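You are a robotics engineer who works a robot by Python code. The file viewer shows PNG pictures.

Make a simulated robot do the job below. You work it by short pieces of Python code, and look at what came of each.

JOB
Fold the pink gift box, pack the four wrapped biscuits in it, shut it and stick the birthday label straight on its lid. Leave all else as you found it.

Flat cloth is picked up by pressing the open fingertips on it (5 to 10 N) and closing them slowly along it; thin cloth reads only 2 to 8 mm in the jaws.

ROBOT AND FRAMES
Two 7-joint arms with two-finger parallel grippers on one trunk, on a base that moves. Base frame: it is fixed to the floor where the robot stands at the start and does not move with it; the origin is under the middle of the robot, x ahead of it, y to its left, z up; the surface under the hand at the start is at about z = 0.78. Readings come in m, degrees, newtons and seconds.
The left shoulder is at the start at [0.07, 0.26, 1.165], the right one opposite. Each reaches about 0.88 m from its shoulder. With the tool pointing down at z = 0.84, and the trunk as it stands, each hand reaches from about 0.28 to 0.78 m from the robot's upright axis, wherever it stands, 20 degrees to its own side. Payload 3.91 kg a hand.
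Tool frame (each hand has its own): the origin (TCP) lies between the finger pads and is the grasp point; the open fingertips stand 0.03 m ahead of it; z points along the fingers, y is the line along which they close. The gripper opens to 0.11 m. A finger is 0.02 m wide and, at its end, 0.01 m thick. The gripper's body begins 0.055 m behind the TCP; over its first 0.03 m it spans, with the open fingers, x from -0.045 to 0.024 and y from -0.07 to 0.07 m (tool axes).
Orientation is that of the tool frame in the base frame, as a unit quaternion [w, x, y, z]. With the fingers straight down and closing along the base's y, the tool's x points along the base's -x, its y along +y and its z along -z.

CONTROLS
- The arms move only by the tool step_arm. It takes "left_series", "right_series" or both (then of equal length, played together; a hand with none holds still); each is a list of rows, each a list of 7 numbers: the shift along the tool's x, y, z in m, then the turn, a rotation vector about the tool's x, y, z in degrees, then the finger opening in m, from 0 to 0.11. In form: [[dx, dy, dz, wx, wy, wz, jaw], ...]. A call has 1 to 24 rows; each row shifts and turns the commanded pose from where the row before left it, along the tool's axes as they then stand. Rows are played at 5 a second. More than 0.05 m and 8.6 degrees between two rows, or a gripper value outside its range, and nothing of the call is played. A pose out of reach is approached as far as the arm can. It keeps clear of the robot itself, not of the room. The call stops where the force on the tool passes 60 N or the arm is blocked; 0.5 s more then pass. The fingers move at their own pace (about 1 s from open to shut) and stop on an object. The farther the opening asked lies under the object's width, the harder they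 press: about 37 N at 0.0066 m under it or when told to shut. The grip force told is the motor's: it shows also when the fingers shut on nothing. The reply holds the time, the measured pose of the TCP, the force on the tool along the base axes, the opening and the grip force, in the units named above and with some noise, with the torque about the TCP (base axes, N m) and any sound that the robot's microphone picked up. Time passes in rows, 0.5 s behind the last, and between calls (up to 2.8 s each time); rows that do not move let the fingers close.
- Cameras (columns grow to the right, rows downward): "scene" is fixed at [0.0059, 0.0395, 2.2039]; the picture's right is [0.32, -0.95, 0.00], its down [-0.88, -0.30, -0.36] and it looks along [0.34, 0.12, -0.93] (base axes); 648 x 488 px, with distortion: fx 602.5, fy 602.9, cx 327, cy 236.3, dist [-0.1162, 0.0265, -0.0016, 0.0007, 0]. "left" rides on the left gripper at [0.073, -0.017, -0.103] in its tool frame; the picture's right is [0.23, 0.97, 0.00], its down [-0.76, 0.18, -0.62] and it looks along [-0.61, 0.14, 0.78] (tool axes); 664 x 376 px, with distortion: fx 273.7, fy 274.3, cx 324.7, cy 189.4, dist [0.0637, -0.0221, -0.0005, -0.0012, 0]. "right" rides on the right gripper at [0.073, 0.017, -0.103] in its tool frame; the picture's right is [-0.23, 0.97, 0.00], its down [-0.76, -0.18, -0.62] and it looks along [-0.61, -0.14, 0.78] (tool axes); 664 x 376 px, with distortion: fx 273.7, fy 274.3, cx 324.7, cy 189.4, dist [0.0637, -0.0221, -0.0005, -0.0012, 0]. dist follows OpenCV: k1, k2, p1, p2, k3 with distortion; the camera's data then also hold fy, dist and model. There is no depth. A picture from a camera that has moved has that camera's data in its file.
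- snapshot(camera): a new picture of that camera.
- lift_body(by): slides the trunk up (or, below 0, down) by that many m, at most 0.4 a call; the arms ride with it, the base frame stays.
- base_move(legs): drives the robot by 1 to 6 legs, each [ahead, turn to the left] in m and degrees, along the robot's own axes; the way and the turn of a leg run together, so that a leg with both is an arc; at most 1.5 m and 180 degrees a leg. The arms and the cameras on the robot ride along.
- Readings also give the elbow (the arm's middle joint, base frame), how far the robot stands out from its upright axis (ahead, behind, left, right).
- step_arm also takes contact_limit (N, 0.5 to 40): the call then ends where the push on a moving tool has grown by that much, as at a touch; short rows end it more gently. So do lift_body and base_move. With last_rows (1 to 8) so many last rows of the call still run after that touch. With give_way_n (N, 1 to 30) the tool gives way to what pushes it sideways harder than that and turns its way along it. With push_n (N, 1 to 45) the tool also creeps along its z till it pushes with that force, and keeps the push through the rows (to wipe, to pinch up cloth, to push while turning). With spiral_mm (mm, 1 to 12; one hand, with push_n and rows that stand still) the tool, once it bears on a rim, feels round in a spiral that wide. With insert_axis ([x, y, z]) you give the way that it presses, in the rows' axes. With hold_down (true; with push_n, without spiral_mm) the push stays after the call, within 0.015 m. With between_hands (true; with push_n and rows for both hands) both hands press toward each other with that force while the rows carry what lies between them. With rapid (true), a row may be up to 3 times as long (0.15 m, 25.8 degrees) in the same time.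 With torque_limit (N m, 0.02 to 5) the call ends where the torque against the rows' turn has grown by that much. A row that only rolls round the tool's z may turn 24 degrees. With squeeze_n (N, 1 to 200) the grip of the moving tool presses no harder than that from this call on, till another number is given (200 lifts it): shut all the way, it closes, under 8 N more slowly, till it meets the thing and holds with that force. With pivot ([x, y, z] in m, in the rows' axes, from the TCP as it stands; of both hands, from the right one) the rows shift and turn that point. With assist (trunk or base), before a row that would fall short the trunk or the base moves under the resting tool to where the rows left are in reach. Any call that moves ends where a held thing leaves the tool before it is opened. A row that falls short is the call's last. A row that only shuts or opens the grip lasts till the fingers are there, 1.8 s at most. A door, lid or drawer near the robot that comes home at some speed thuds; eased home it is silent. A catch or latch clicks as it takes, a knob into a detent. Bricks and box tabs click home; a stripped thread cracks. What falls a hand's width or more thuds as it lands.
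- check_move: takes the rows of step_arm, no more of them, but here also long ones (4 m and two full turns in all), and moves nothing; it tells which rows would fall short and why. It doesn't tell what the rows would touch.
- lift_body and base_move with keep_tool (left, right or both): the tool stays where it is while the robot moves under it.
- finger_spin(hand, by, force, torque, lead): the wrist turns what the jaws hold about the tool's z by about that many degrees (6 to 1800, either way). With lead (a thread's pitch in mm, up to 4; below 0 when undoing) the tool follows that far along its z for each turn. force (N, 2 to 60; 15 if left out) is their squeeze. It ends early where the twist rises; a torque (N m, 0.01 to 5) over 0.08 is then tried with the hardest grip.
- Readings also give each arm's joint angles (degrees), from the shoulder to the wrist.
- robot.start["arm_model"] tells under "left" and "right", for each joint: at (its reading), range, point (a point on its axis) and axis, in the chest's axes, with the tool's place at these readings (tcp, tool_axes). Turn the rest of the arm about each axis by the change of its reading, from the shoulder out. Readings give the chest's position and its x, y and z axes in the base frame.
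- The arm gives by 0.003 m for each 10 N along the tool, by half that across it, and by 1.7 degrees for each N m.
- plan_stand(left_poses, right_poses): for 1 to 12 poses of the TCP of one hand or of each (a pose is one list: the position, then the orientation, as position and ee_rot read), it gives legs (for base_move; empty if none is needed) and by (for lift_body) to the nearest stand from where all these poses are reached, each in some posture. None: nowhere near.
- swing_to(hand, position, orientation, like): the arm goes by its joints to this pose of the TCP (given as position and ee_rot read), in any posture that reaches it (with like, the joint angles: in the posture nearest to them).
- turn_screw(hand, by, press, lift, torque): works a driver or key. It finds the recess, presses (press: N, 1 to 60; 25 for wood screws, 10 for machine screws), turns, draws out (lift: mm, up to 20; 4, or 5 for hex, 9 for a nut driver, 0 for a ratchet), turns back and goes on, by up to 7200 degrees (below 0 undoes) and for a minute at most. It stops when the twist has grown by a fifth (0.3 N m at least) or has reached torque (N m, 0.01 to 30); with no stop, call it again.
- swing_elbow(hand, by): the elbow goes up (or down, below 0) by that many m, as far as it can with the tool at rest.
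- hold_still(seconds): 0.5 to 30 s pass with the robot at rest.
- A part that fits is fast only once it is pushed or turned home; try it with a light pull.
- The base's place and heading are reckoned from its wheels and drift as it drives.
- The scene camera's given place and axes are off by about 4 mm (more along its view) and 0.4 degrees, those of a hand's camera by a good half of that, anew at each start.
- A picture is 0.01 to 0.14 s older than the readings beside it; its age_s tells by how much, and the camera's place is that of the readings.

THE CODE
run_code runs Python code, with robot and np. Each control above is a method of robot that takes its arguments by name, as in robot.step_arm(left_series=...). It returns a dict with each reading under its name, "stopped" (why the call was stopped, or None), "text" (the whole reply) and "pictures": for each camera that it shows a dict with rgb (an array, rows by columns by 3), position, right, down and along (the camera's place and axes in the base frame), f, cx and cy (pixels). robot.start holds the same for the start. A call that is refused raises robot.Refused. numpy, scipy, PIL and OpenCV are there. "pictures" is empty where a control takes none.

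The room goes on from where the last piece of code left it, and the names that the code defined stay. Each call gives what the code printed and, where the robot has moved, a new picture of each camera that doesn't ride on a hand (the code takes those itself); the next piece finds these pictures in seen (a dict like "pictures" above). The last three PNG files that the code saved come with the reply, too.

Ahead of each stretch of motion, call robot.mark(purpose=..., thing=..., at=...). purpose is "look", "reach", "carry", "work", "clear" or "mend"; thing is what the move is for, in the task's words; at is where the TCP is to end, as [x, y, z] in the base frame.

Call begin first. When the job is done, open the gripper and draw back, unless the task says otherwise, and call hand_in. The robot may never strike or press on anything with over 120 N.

Request:
begin()

```text
The code runs in /workdir/runs/start0.
t: 0.0
left_position: [0.5495, 0.1097, 1.0948]
left_ee_rot: [0.0, 0.0, 1.0, 0.0]
left_wrist_force: [-0.3, -0.1, 0.5]
left_ft_torque: [-0.01, 0.05, -0.02]
left_finger_gap: 0.11
left_finger_force: 0.1
left_joint angles: [121.8, 10.5, -106.7, 83.7, -83.6, 32.2, 160.4]
left_elbow: [0.396, 0.3002, 1.3568]
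right_position: [0.5247, -0.2721, 0.9639]
right_ee_rot: [0.0, 0.0, 1.0, 0.0]
right_wrist_force: [0.5, 0.6, -0.7]
right_ft_torque: [0.03, -0.01, 0.0]
right_finger_gap: 0.1099
right_finger_force: 0.0
right_joint angles: [106.5, 36.4, -103.5, 102.6, -83.6, 12.1, 155.3]
right_elbow: [0.3802, -0.4609, 1.2499]
trunk travel left (down, up): [-0.675, 0.265]
robot x, y, heading: [0.0005, -0.0006, -0.2]
stands out: [0.6, 0.284, 0.372, 0.534]
chest position: [0.0004, -0.001, 1.165]
chest axes: [[1.0, 0.0, -0.0002], [0.0, 1.0, 0.0001], [0.0002, -0.0001, 1.0]]
at 0 s; pictures: scene
```

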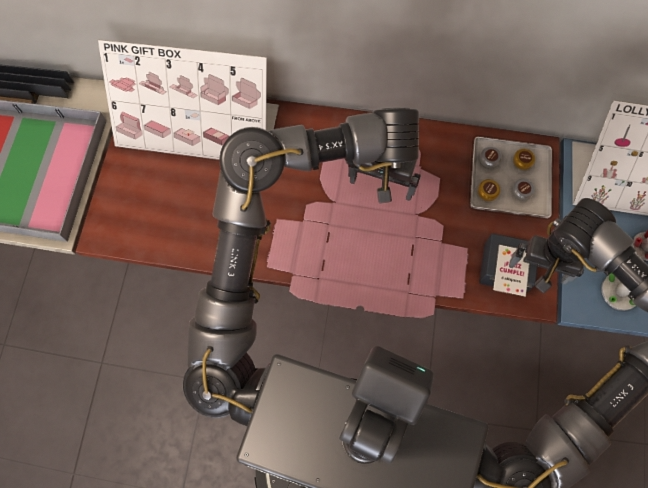

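```python
from PIL import Image
import cv2, json
print(robot.start.keys())
for k,v in robot.start.items():
    if k not in('pictures',): print(k, v if k!='text' else '')
P={}
for c in ['scene','left','right']:
    r=robot.snapshot(camera=c)
    p=r['pictures'][c]; P[c]=p
    print(c,{k:v for k,v in p.items() if k!='rgb'})
    im=Image.fromarray(p['rgb']); im=im.resize((im.width*2,im.height*2),Image.LANCZOS); im.save(f'{c}0.png')
```

```text
dict_keys(['stopped', 'text', 't', 'left_position', 'left_ee_rot', 'left_wrist_force', 'left_ft_torque', 'left_finger_gap', 'left_finger_force', 'left_joint angles', 'left_elbow', 'right_position', 'right_ee_rot', 'right_wrist_force', 'right_ft_torque', 'right_finger_gap', 'right_finger_force', 'right_joint angles', 'right_elbow', 'trunk travel left (down, up)', 'robot x, y, heading', 'stands out', 'chest position', 'chest axes', 'pictures', 'arm_model'])
stopped None
text 
t 0.0
left_position [0.5495, 0.1097, 1.0948]
left_ee_rot [0.0, 0.0, 1.0, 0.0]
left_wrist_force [-0.3, -0.1, 0.5]
left_ft_torque [-0.01, 0.05, -0.02]
left_finger_gap 0.11
left_finger_force 0.1
left_joint angles [121.8, 10.5, -106.7, 83.7, -83.6, 32.2, 160.4]
left_elbow [0.396, 0.3002, 1.3568]
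right_position [0.5247, -0.2721, 0.9639]
right_ee_rot [0.0, 0.0, 1.0, 0.0]
right_wrist_force [0.5, 0.6, -0.7]
right_ft_torque [0.03, -0.01, 0.0]
right_finger_gap 0.1099
right_finger_force 0.0
right_joint angles [106.5, 36.4, -103.5, 102.6, -83.6, 12.1, 155.3]
right_elbow [0.3802, -0.4609, 1.2499]
trunk travel left (down, up) [-0.675, 0.265]
robot x, y, heading [0.0005, -0.0006, -0.2]
stands out [0.6, 0.284, 0.372, 0.534]
chest position [0.0004, -0.001, 1.165]
chest axes [[1.0, 0.0, -0.0002], [0.0, 1.0, 0.0001], [0.0002, -0.0001, 1.0]]
arm_model {'left': {'at': [121.79, 10.48, -106.66, 83.68, -83.65, 32.15, 160.36], 'range': [[-66.0, 170.0], [-23.0, 147.0], [-147.0, 147.0], [2.0, 144.0], [-84.0, 84.0], [-115.0, 115.0], [-172.0, 172.0]], 'point': [[0.0698, 0.1879, 0.0001], [0.0698, 0.2603, 0.0001], [0.1646, 0.2809, 0.0589], [0.3953, 0.2999, 0.1914], [0.5104, 0.0961, 0.1862], [0.5492, 0.11, 0.1205], [0.5492, 0.11, 0.0655]], 'axis': [[0.0, -1.0, 0.0001], [-0.527, 0.0001, 0.8499], [-0.8357, -0.182, -0.5182], [0.4605, 0.2818, -0.8417], [-0.7977, -0.2846, -0.5317], [-0.3361, 0.9418, 0.0001], [0.0006, 0.0001, 1.0]], 'slides': [False, False, False, False, False, False, False], 'tcp': [0.5491, 0.1099, -0.0695], 'tool_axes': [[-1.0, 0.0001, 0.0006], [0.0001, 1.0, -0.0001], [-0.0006, -0.0001, -1.0]]}, 'right': {'at': [106.51, 36.36, -103.51, 102.58, -83.65, 12.15, 155.34], 'range': [[-66.0, 170.0], [-23.0, 147.0], [-147.0, 147.0], [2.0, 144.0], [-84.0, 84.0], [-115.0, 115.0], [-172.0, 172.0]], 'point': [[0.0698, -0.1877, 0.0001], [0.0698, -0.26, 0.0001], [0.1574, -0.3273, 0.0261], [0.3811, -0.4601, 0.0849], [0.5099, -0.2655, 0.0663], [0.5247, -0.2723, -0.0095], [0.5247, -0.2723, -0.0645]], 'axis': [[0.0, -1.0, 0.0001], [0.2844, -0.0001, -0.9587], [0.772, -0.5929, 0.2291], [-0.1437,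 0.1882, 0.9716], [0.8883, -0.4081, 0.2105], [0.4176, 0.9086, -0.0003], [-0.0001, -0.0003, -1.0]], 'slides': [False, False, False, False, False, False, False], 'tcp': [0.5247, -0.2724, -0.1995], 'tool_axes': [[-1.0, 0.0003, 0.0001], [0.0003, 1.0, -0.0003], [-0.0001, -0.0003, -1.0]]}}
scene {'position': array([0.0059, 0.0395, 2.2039]), 'right': array([ 0.3224, -0.9466,  0.    ]), 'down': array([-0.8838, -0.301 , -0.3582]), 'along': array([ 0.339 ,  0.1155, -0.9337]), 'f': 602.5, 'cx': 327.0, 'cy': 236.3, 'fy': 602.9, 'dist': array([-0.1162,  0.0265, -0.0016,  0.0007,  0.    ]), 'model': 'radial', 'age_s': 0.118}
left {'position': array([0.476 , 0.0916, 1.1975]), 'right': array([-0.2262,  0.9741,  0.002 ]), 'down': array([0.7622, 0.1758, 0.623 ]), 'along': array([ 0.6064,  0.1425, -0.7822]), 'f': 273.7, 'cx': 324.7, 'cy': 189.4, 'fy': 274.3, 'dist': array([ 0.0637, -0.0221, -0.0005, -0.0012,  0.    ]), 'model': 'radial', 'age_s': 0.124}
right {'position': array([ 0.452 , -0.2559,  1.0684]), 'right': array([ 2.283e-01,  9.736e-01, -1.000e-04]), 'down': array([ 0.7615, -0.1785,  0.6232]), 'along': array([ 0.6067, -0.1424, -0.782 ]), 'f': 273.7, 'cx': 324.7, 'cy': 189.4, 'fy': 274.3, 'dist': array([ 0.0637, -0.0221, -0.0005, -0.0012,  0.    ]), 'model': 'radial', 'age_s': 0.126}
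at 0 s; pictures: scene0.png, left0.png, right0.png
```

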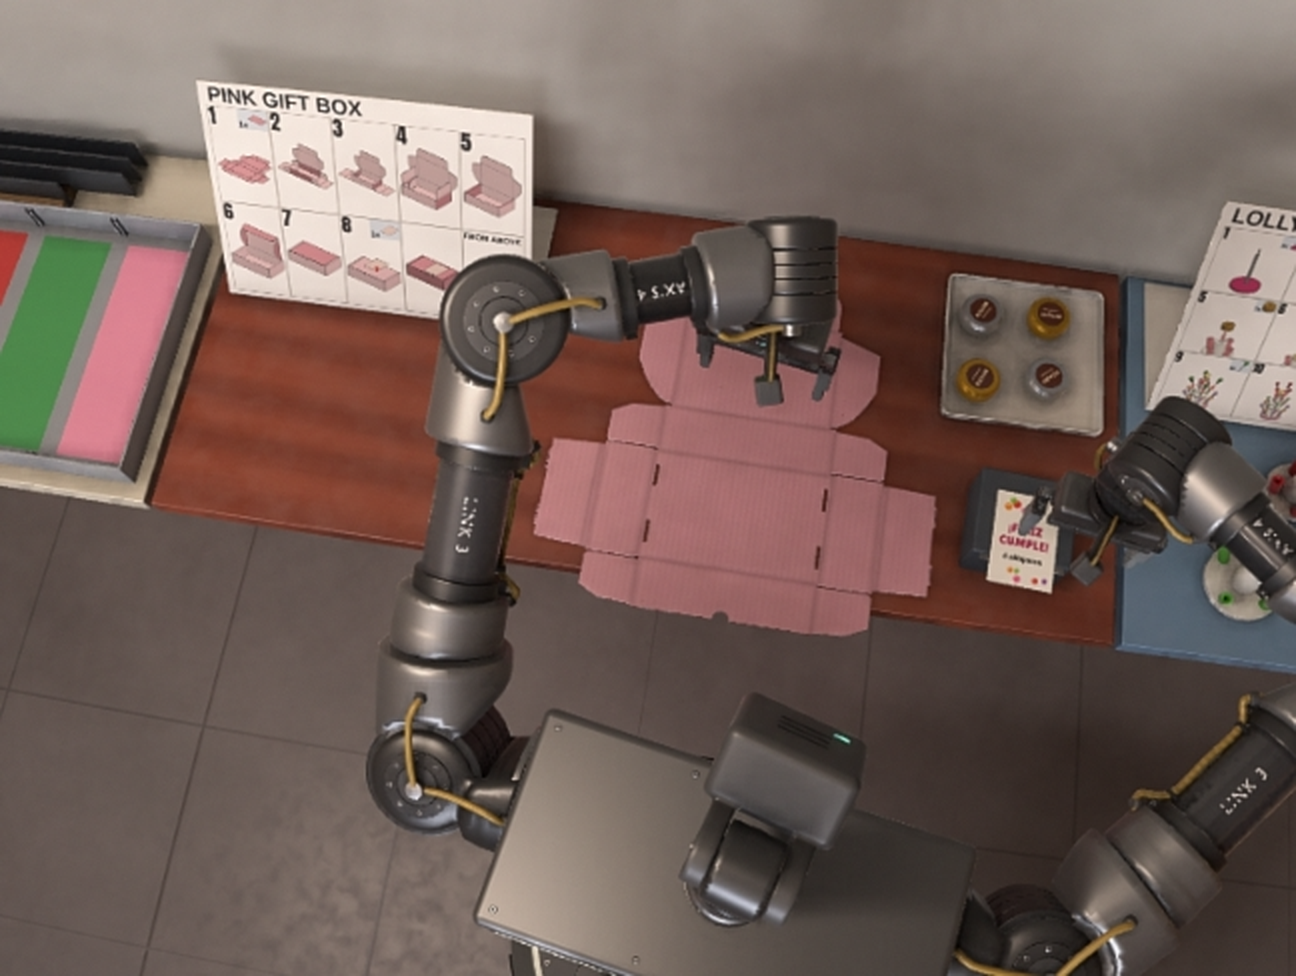

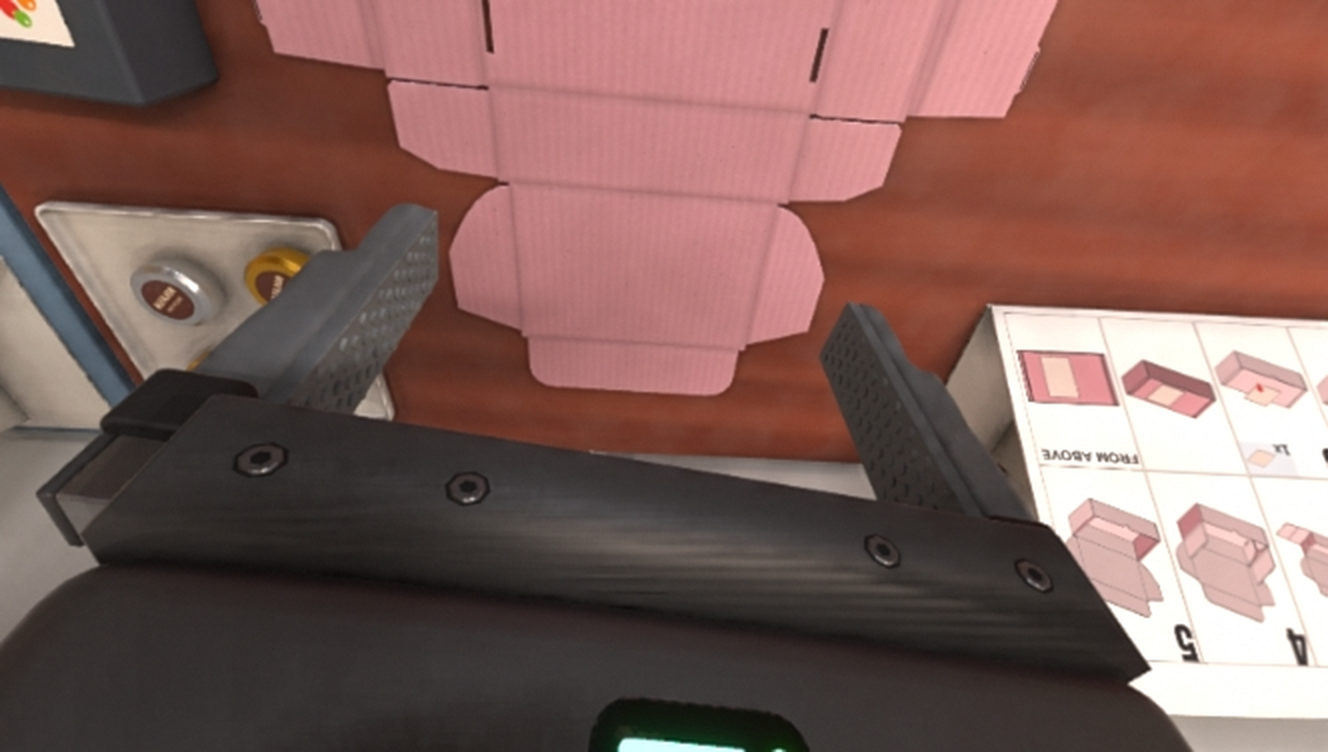

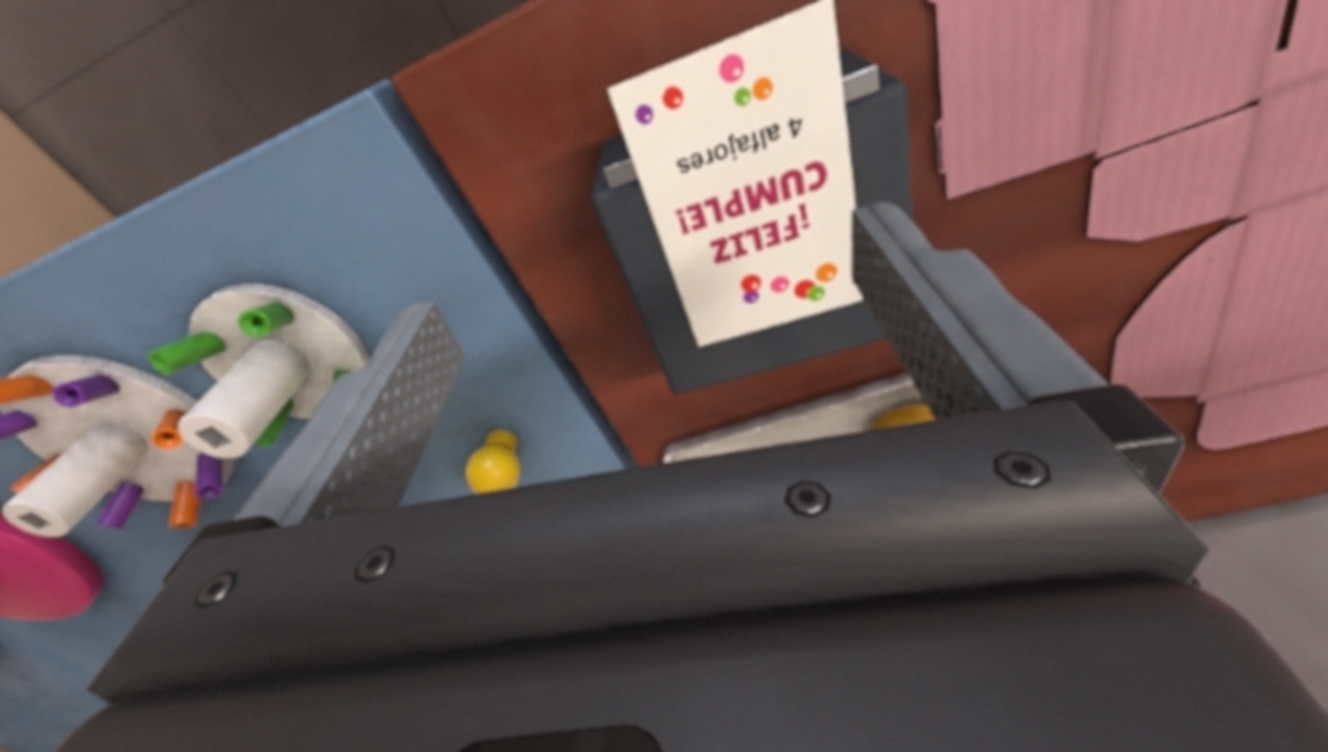

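```python
from scipy.spatial.transform import Rotation as Rot
def camR(p):
    R=np.array([p['right'],p['down'],p['along']],float)
    u,s,vt=np.linalg.svd(R); return u@vt
def K_(p): return np.array([[p['f'],0,p['cx']],[0,p.get('fy',p['f']),p['cy']],[0,0,1]])
def proj(p,X):
    X=np.atleast_2d(np.array(X,float)); c=(X-p['position'])@camR(p).T
    x=c[:,0]/c[:,2]; y=c[:,1]/c[:,2]; k1,k2,p1,p2,k3=p['dist']
    r2=x*x+y*y; d=1+k1*r2+k2*r2**2+k3*r2**3
    xd=x*d+2*p1*x*y+p2*(r2+2*x*x); yd=y*d+p1*(r2+2*y*y)+2*p2*x*y
    uv=np.stack([p['f']*xd+p['cx'],p['fy']*yd+p['cy']],1)
    uv[(c[:,2]<=0.005)|(r2>3.0)]=-1e4
    return uv
def ray(p,uv):
    uv=np.atleast_2d(np.array(uv,float))
    n=cv2.undistortPointsIter(uv.reshape(-1,1,2),K_(p),np.array(p['dist'],float),None,None,(3,50,1e-9)).reshape(-1,2)
    d=np.c_[n,np.ones(len(n))]@camR(p); return d/np.linalg.norm(d,axis=1,keepdims=True)
def onz(p,uv,z):
    d=ray(p,uv); t=(z-p['position'][2])/d[:,2]; return p['position']+d*t[:,None]
def tri(obs):
    A=np.zeros((3,3)); b=np.zeros(3)
    for p,uv in obs:
        d=ray(p,uv)[0]; M=np.eye(3)-np.outer(d,d); A+=M; b+=M@p['position']
    X=np.linalg.solve(A,b); return X,[np.round(proj(p,X)[0]-uv,1) for p,uv in obs]
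def ortho(p,z,xr,yr,res=0.0005,grid=0.05):
    xs=np.arange(xr[1],xr[0],-res); ys=np.arange(yr[1],yr[0],-res)
    Xg,Yg=np.meshgrid(xs,ys,indexing='ij')
    uv=proj(p,np.c_[Xg.ravel(),Yg.ravel(),np.full(Xg.size,z)]).reshape(*Xg.shape,2).astype(np.float32)
    im=cv2.remap(p['rgb'],uv[...,0],uv[...,1],cv2.INTER_CUBIC).copy()
    if grid:
        for x in np.arange(np.ceil(xr[0]/grid)*grid,xr[1],grid):
            r=int(round((xr[1]-x)/res)); cv2.line(im,(0,r),(12,r),(0,255,255),1); cv2.putText(im,f'{x:.2f}',(14,r+4),0,0.4,(0,255,255),1)
            for y in np.arange(np.ceil(yr[0]/grid)*grid,yr[1],grid):
                c=int(round((yr[1]-y)/res)); cv2.circle(im,(c,r),1,(0,255,255),-1)
        for y in np.arange(np.ceil(yr[0]/grid)*grid,yr[1],grid):
            c=int(round((yr[1]-y)/res)); cv2.putText(im,f'{y:.2f}',(c-15,12),0,0.4,(0,255,255),1)
    return im
def save(im,n): Image.fromarray(im).save(n)
def crop(p,x0,y0,x1,y1,s,n,rot=False):
    im=Image.fromarray(p['rgb'][y0:y1,x0:x1]).resize(((x1-x0)*s,(y1-y0)*s),Image.BICUBIC)
    if rot: im=im.rotate(180)
    im.save(n)
# average several snapshots to reduce grain
def avg(c,n=6):
    ps=[robot.snapshot(camera=c)['pictures'][c] for i in range(n)]
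    p=dict(ps[0]); p['rgb']=np.mean([q['rgb'].astype(float) for q in ps],0).round().astype(np.uint8)
    for k in ['position','right','down','along']: p[k]=np.mean([q[k] for q in ps],0)
    return p
for c in P: P[c]=avg(c)
P0=dict(P)
crop(P['scene'],90,35,280,170,7,'a.png')
crop(P['left'],480,140,664,370,5,'b.png',True)
save(ortho(P['scene'],0.78,(0.2,0.85),(-0.45,0.55),0.0007),'c.png')
```

```text
at 0 s; pictures: a.png, b.png, c.png
```

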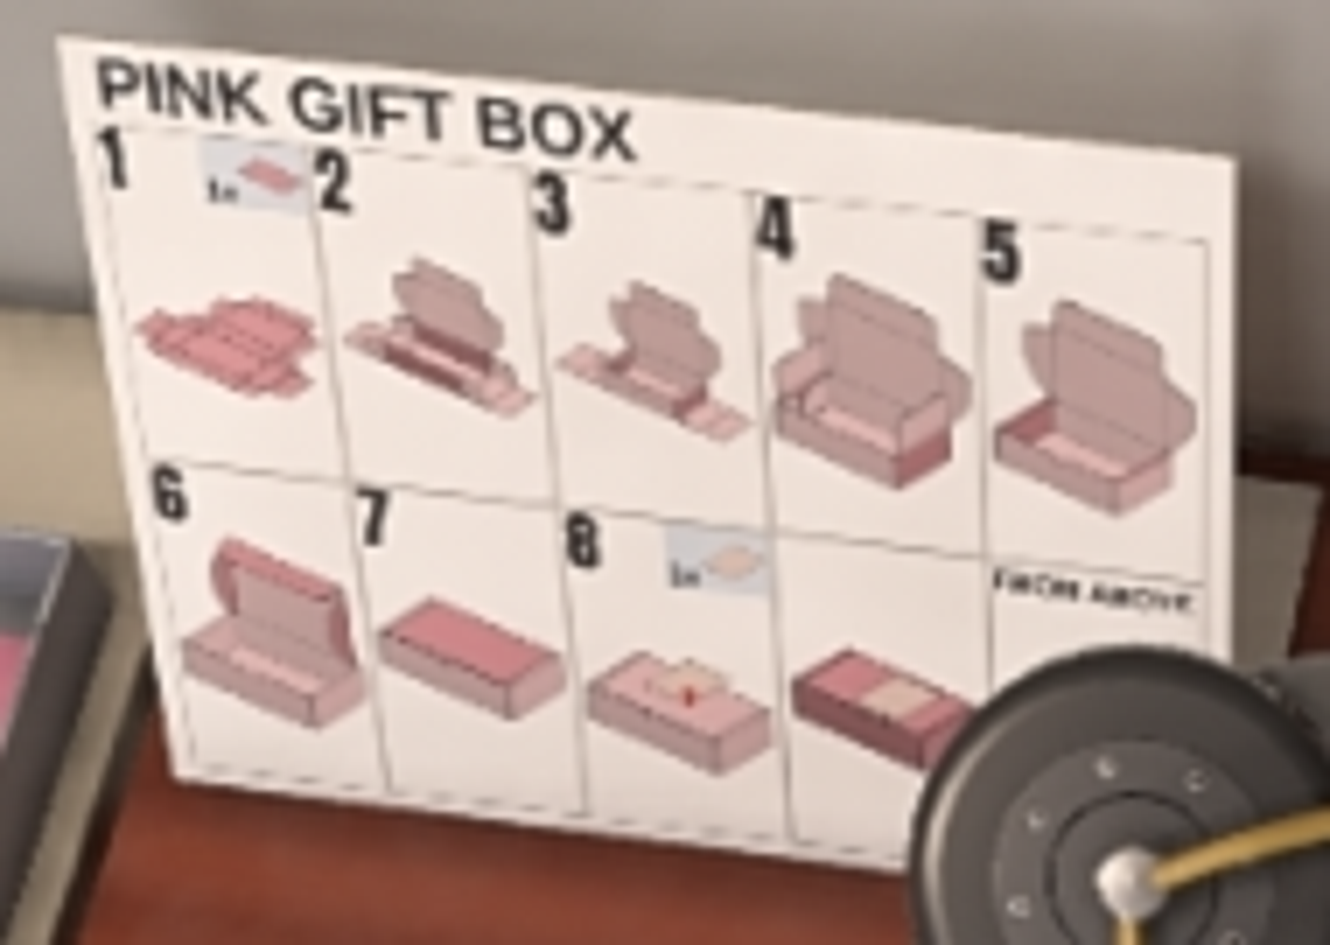

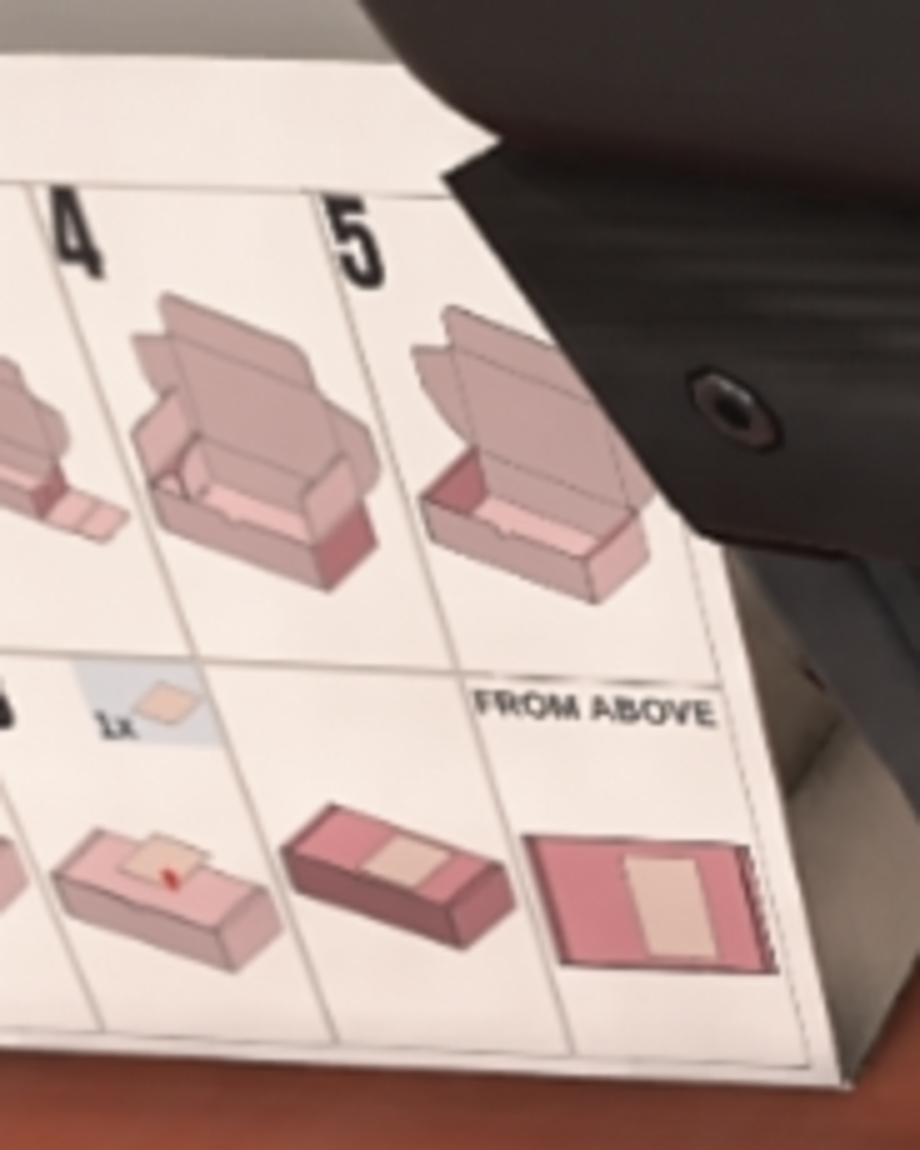

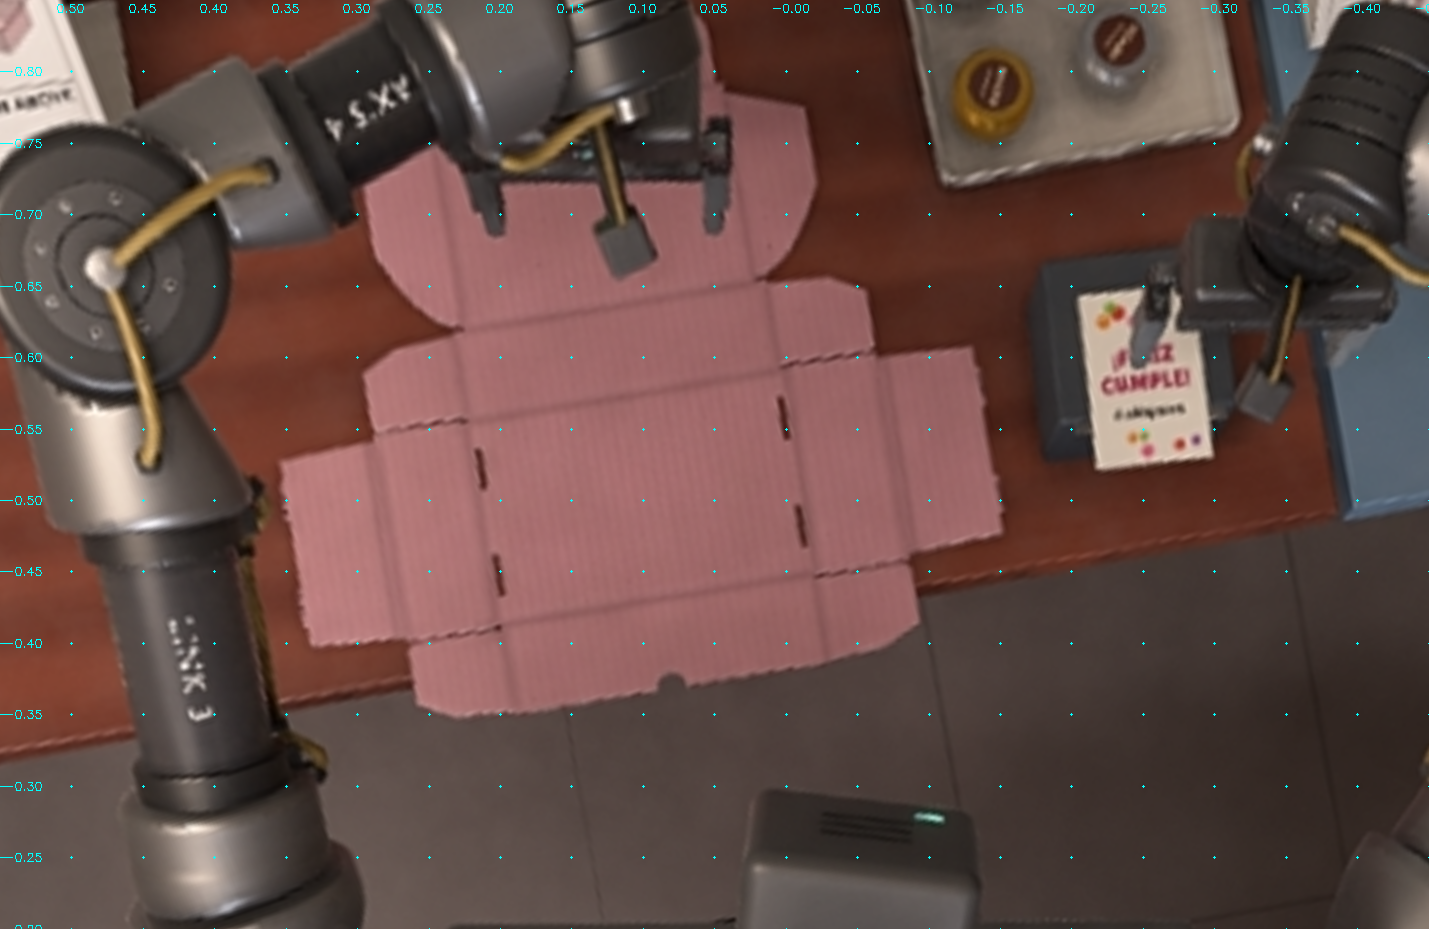

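```python
save(ortho(P['left'],0.78,(0.45,0.95),(-0.3,0.42),0.0005),'a.png')
save(ortho(P['right'],0.78,(0.4,0.95),(-0.42,0.2),0.0005),'b.png')
save(ortho(P['scene'],0.78,(0.3,1.0),(-0.42,0.42),0.0006),'c.png')
```

```text
at 0 s; pictures: a.png, b.png, c.png
```

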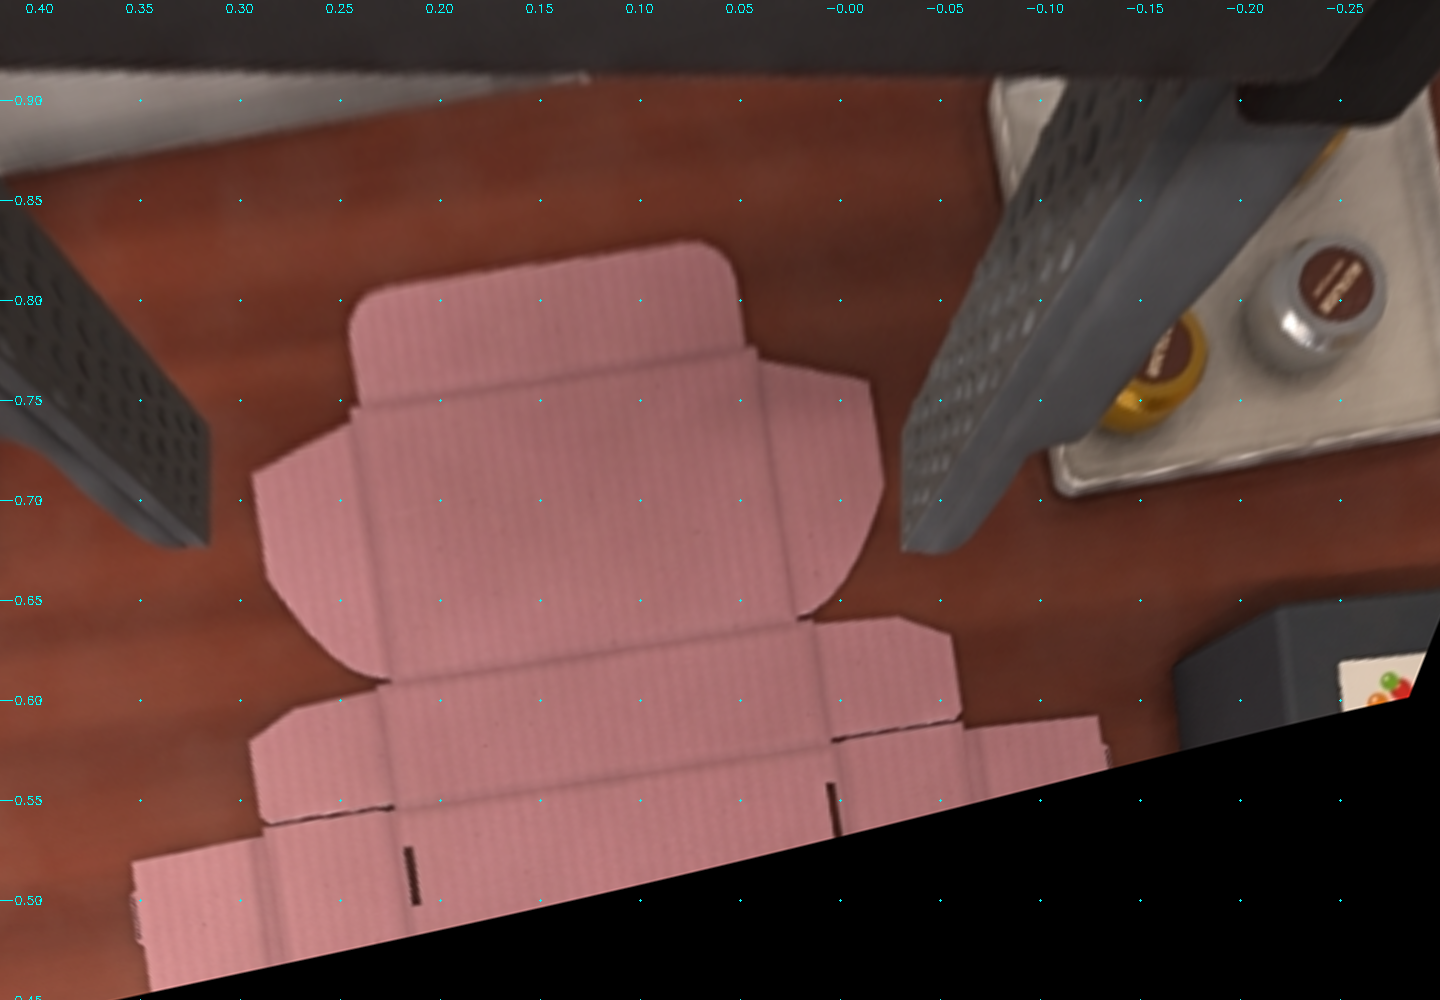

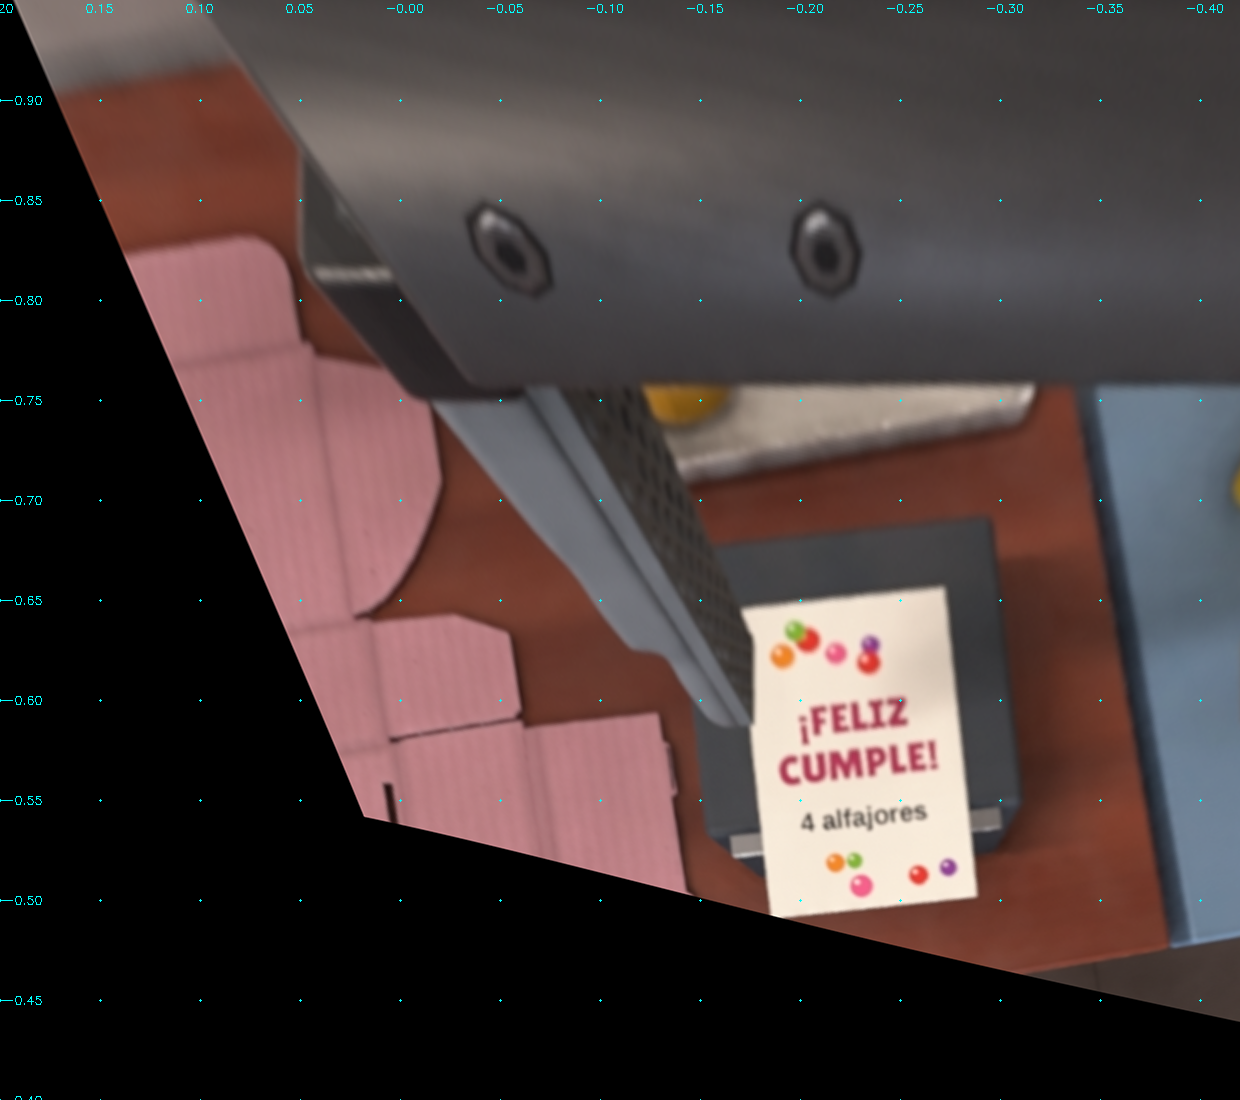

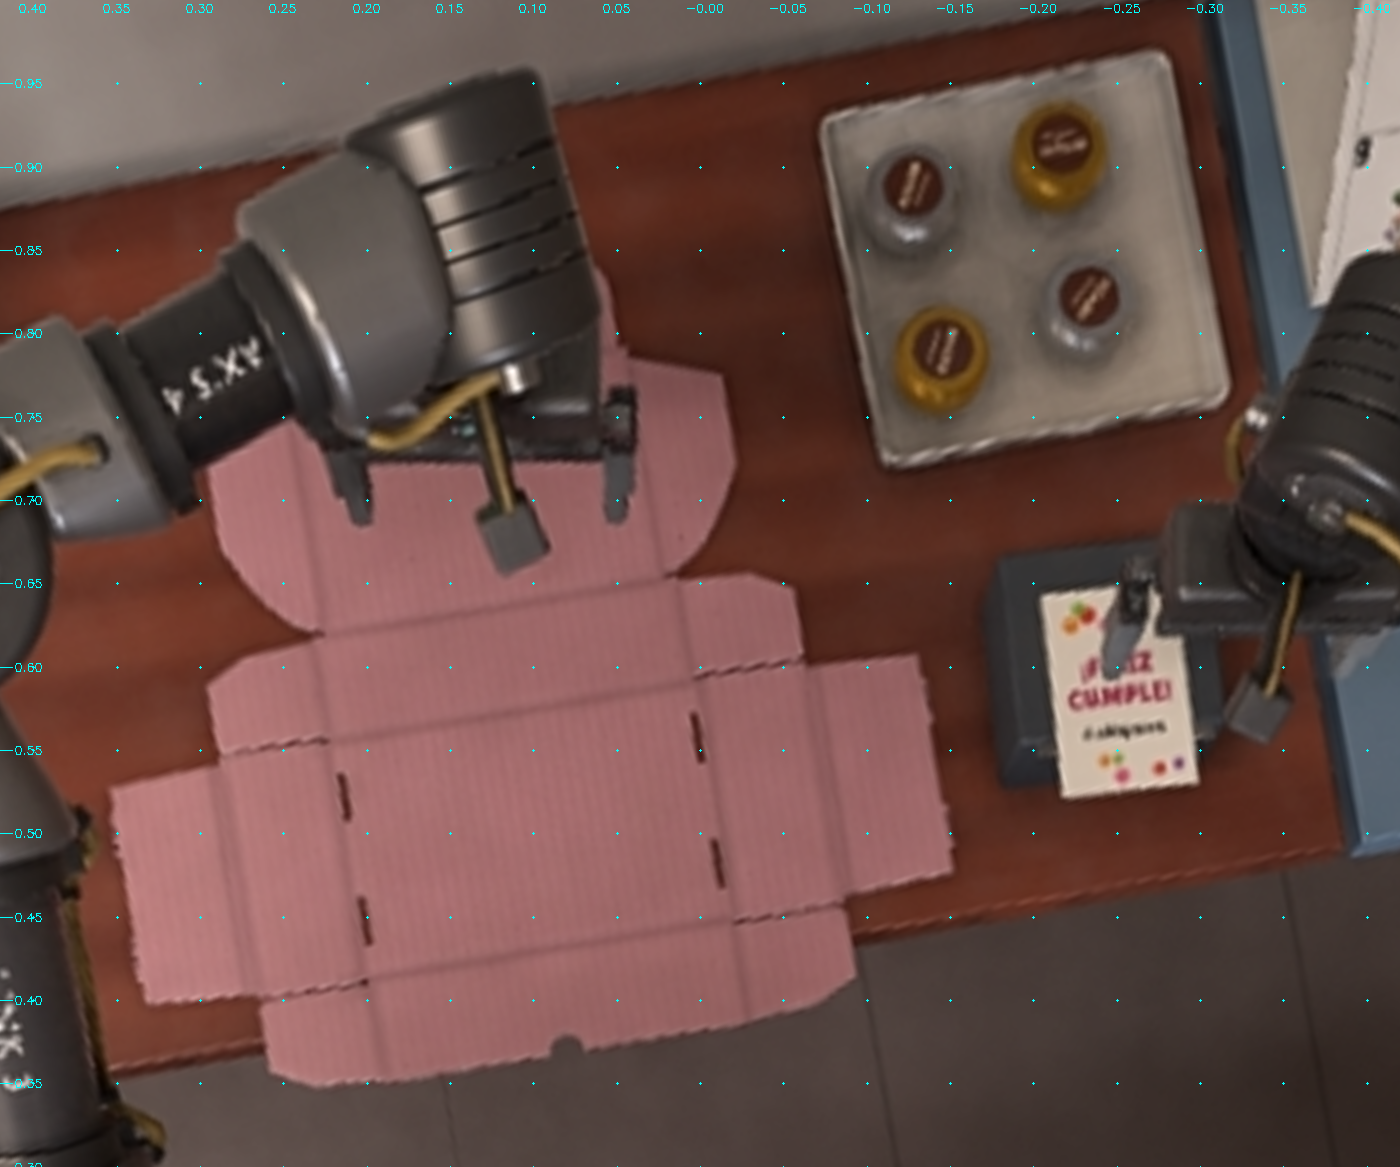

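```python
class Fr:
    def __init__(s,o,yaw):
        s.o=np.array(o,float); s.yaw=yaw; s.R=Rot.from_euler('z',yaw,degrees=True).as_matrix()
    def w(s,p): return np.array(p,float)@s.R.T+s.o
    def l(s,p): return (np.array(p,float)-s.o)@s.R
def orthoF(p,F,z,xr,yr,res=0.0004,grid=0.02):
    xs=np.arange(xr[1],xr[0],-res); ys=np.arange(yr[1],yr[0],-res)
    Xg,Yg=np.meshgrid(xs,ys,indexing='ij')
    uv=proj(p,F.w(np.c_[Xg.ravel(),Yg.ravel(),np.full(Xg.size,z)])).reshape(*Xg.shape,2).astype(np.float32)
    im=cv2.remap(p['rgb'],uv[...,0],uv[...,1],cv2.INTER_CUBIC).copy()
    if grid:
        for x in np.arange(np.ceil(xr[0]/grid)*grid,xr[1],grid):
            r=int(round((xr[1]-x)/res)); cv2.putText(im,f'{x*1000:.0f}',(2,r+4),0,0.4,(0,255,255),1)
            for y in np.arange(np.ceil(yr[0]/grid)*grid,yr[1],grid):
                c=int(round((yr[1]-y)/res)); cv2.circle(im,(c,r),1,(0,255,255),-1)
        for y in np.arange(np.ceil(yr[0]/grid)*grid,yr[1],grid):
            c=int(round((yr[1]-y)/res)); cv2.putText(im,f'{y*1000:.0f}',(c-12,12),0,0.4,(0,255,255),1)
    return im
B=Fr([0.4935,0.1025,0.78],8.8)
save(orthoF(P['left'],B,0.002,(-0.02,0.36),(-0.27,0.27)),'a.png')
save(orthoF(P['scene'],B,0.002,(-0.16,0.22),(-0.27,0.27)),'b.png')
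crop(P['right'],440,0,664,240,5,'c.png')
```

```text
at 0 s; pictures: a.png, b.png, c.png
```

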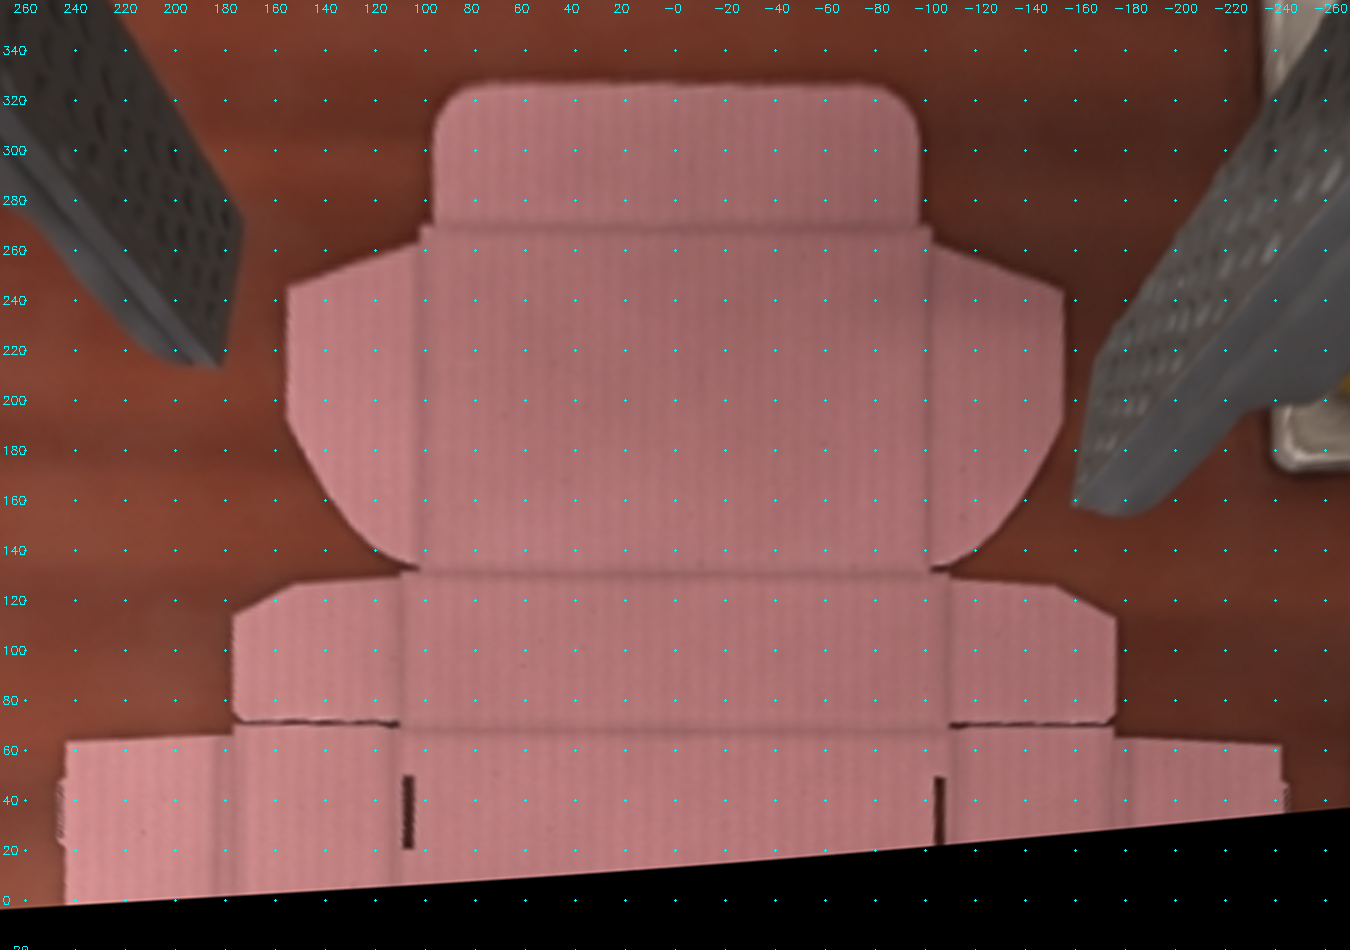

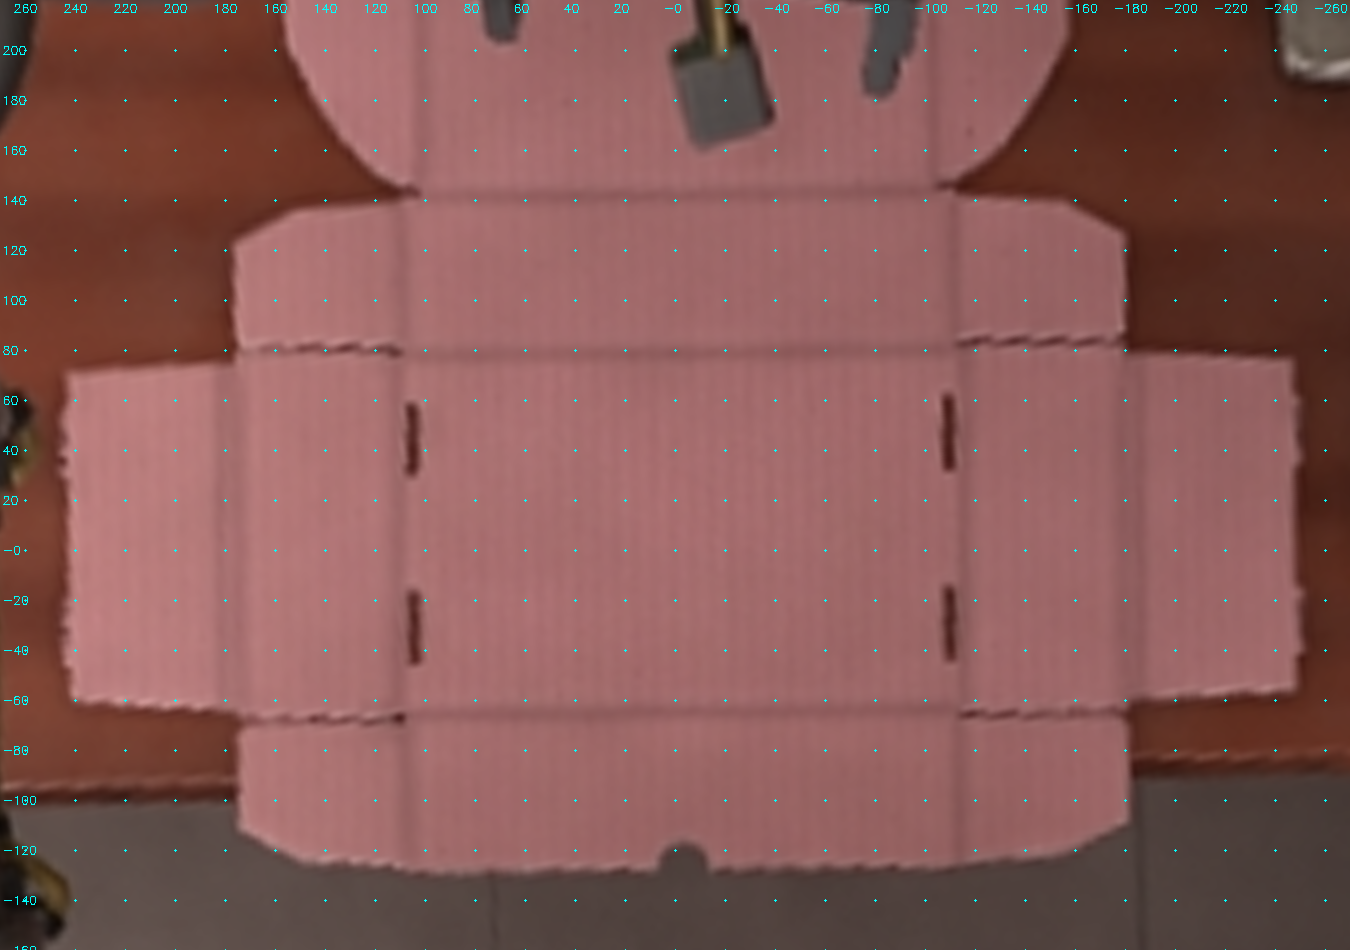

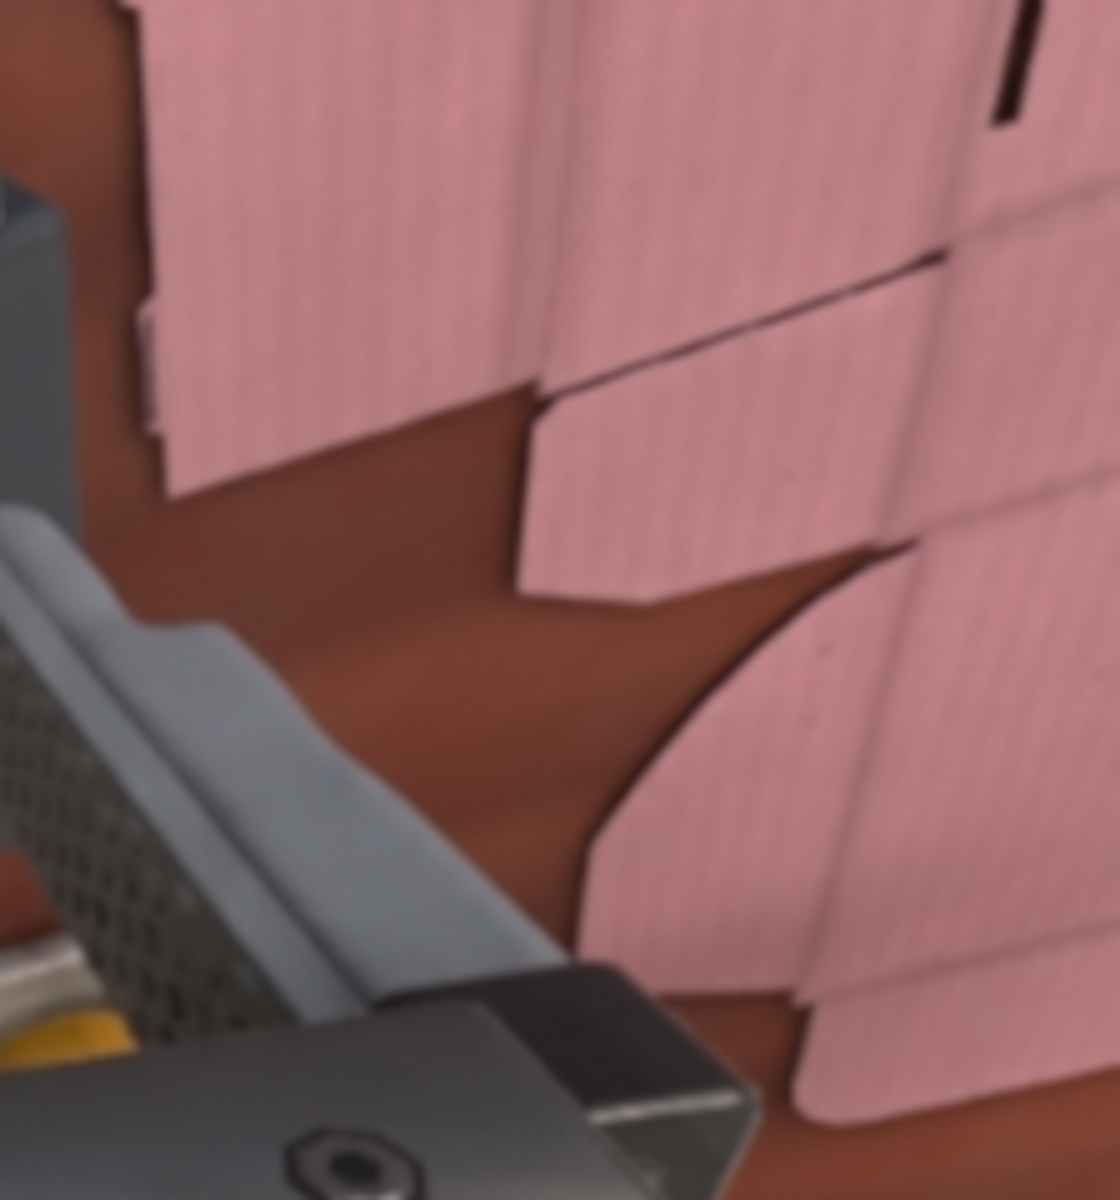

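```python
crop(P['left'],130,85,250,215,8,'a.png')
crop(P['left'],390,135,520,275,8,'b.png')
# rectify card from left camera
p=P['left']
und=lambda uv: cv2.undistortPointsIter(np.array(uv,float).reshape(-1,1,2),K_(p),np.array(p['dist']),None,None,(3,50,1e-9)).reshape(-1,2)
def fromb(u,v): return (480+(920-u)/5-0.5,140+(1150-v)/5-0.5)
src=und([fromb(195,660),fromb(722,686),fromb(808,1067),fromb(335,1042)])
H=cv2.getPerspectiveTransform(np.float32([[100,100],[900,100],[900,750],[100,750]]),np.float32(src))
gx,gy=np.meshgrid(np.arange(1000),np.arange(850))
n=cv2.perspectiveTransform(np.stack([gx,gy],-1).astype(np.float32),H).reshape(-1,2)
uv,_=cv2.projectPoints(np.c_[n,np.ones(len(n))].astype(float),np.zeros(3),np.zeros(3),K_(p),np.array(p['dist']))
uv=uv.reshape(850,1000,2).astype(np.float32)
save(cv2.remap(p['rgb'],uv[...,0],uv[...,1],cv2.INTER_CUBIC),'c.png')
print([m for m in dir(robot) if not m.startswith('_')])
```

```text
['Refused', 'start']
at 0 s; pictures: a.png, b.png, c.png
```

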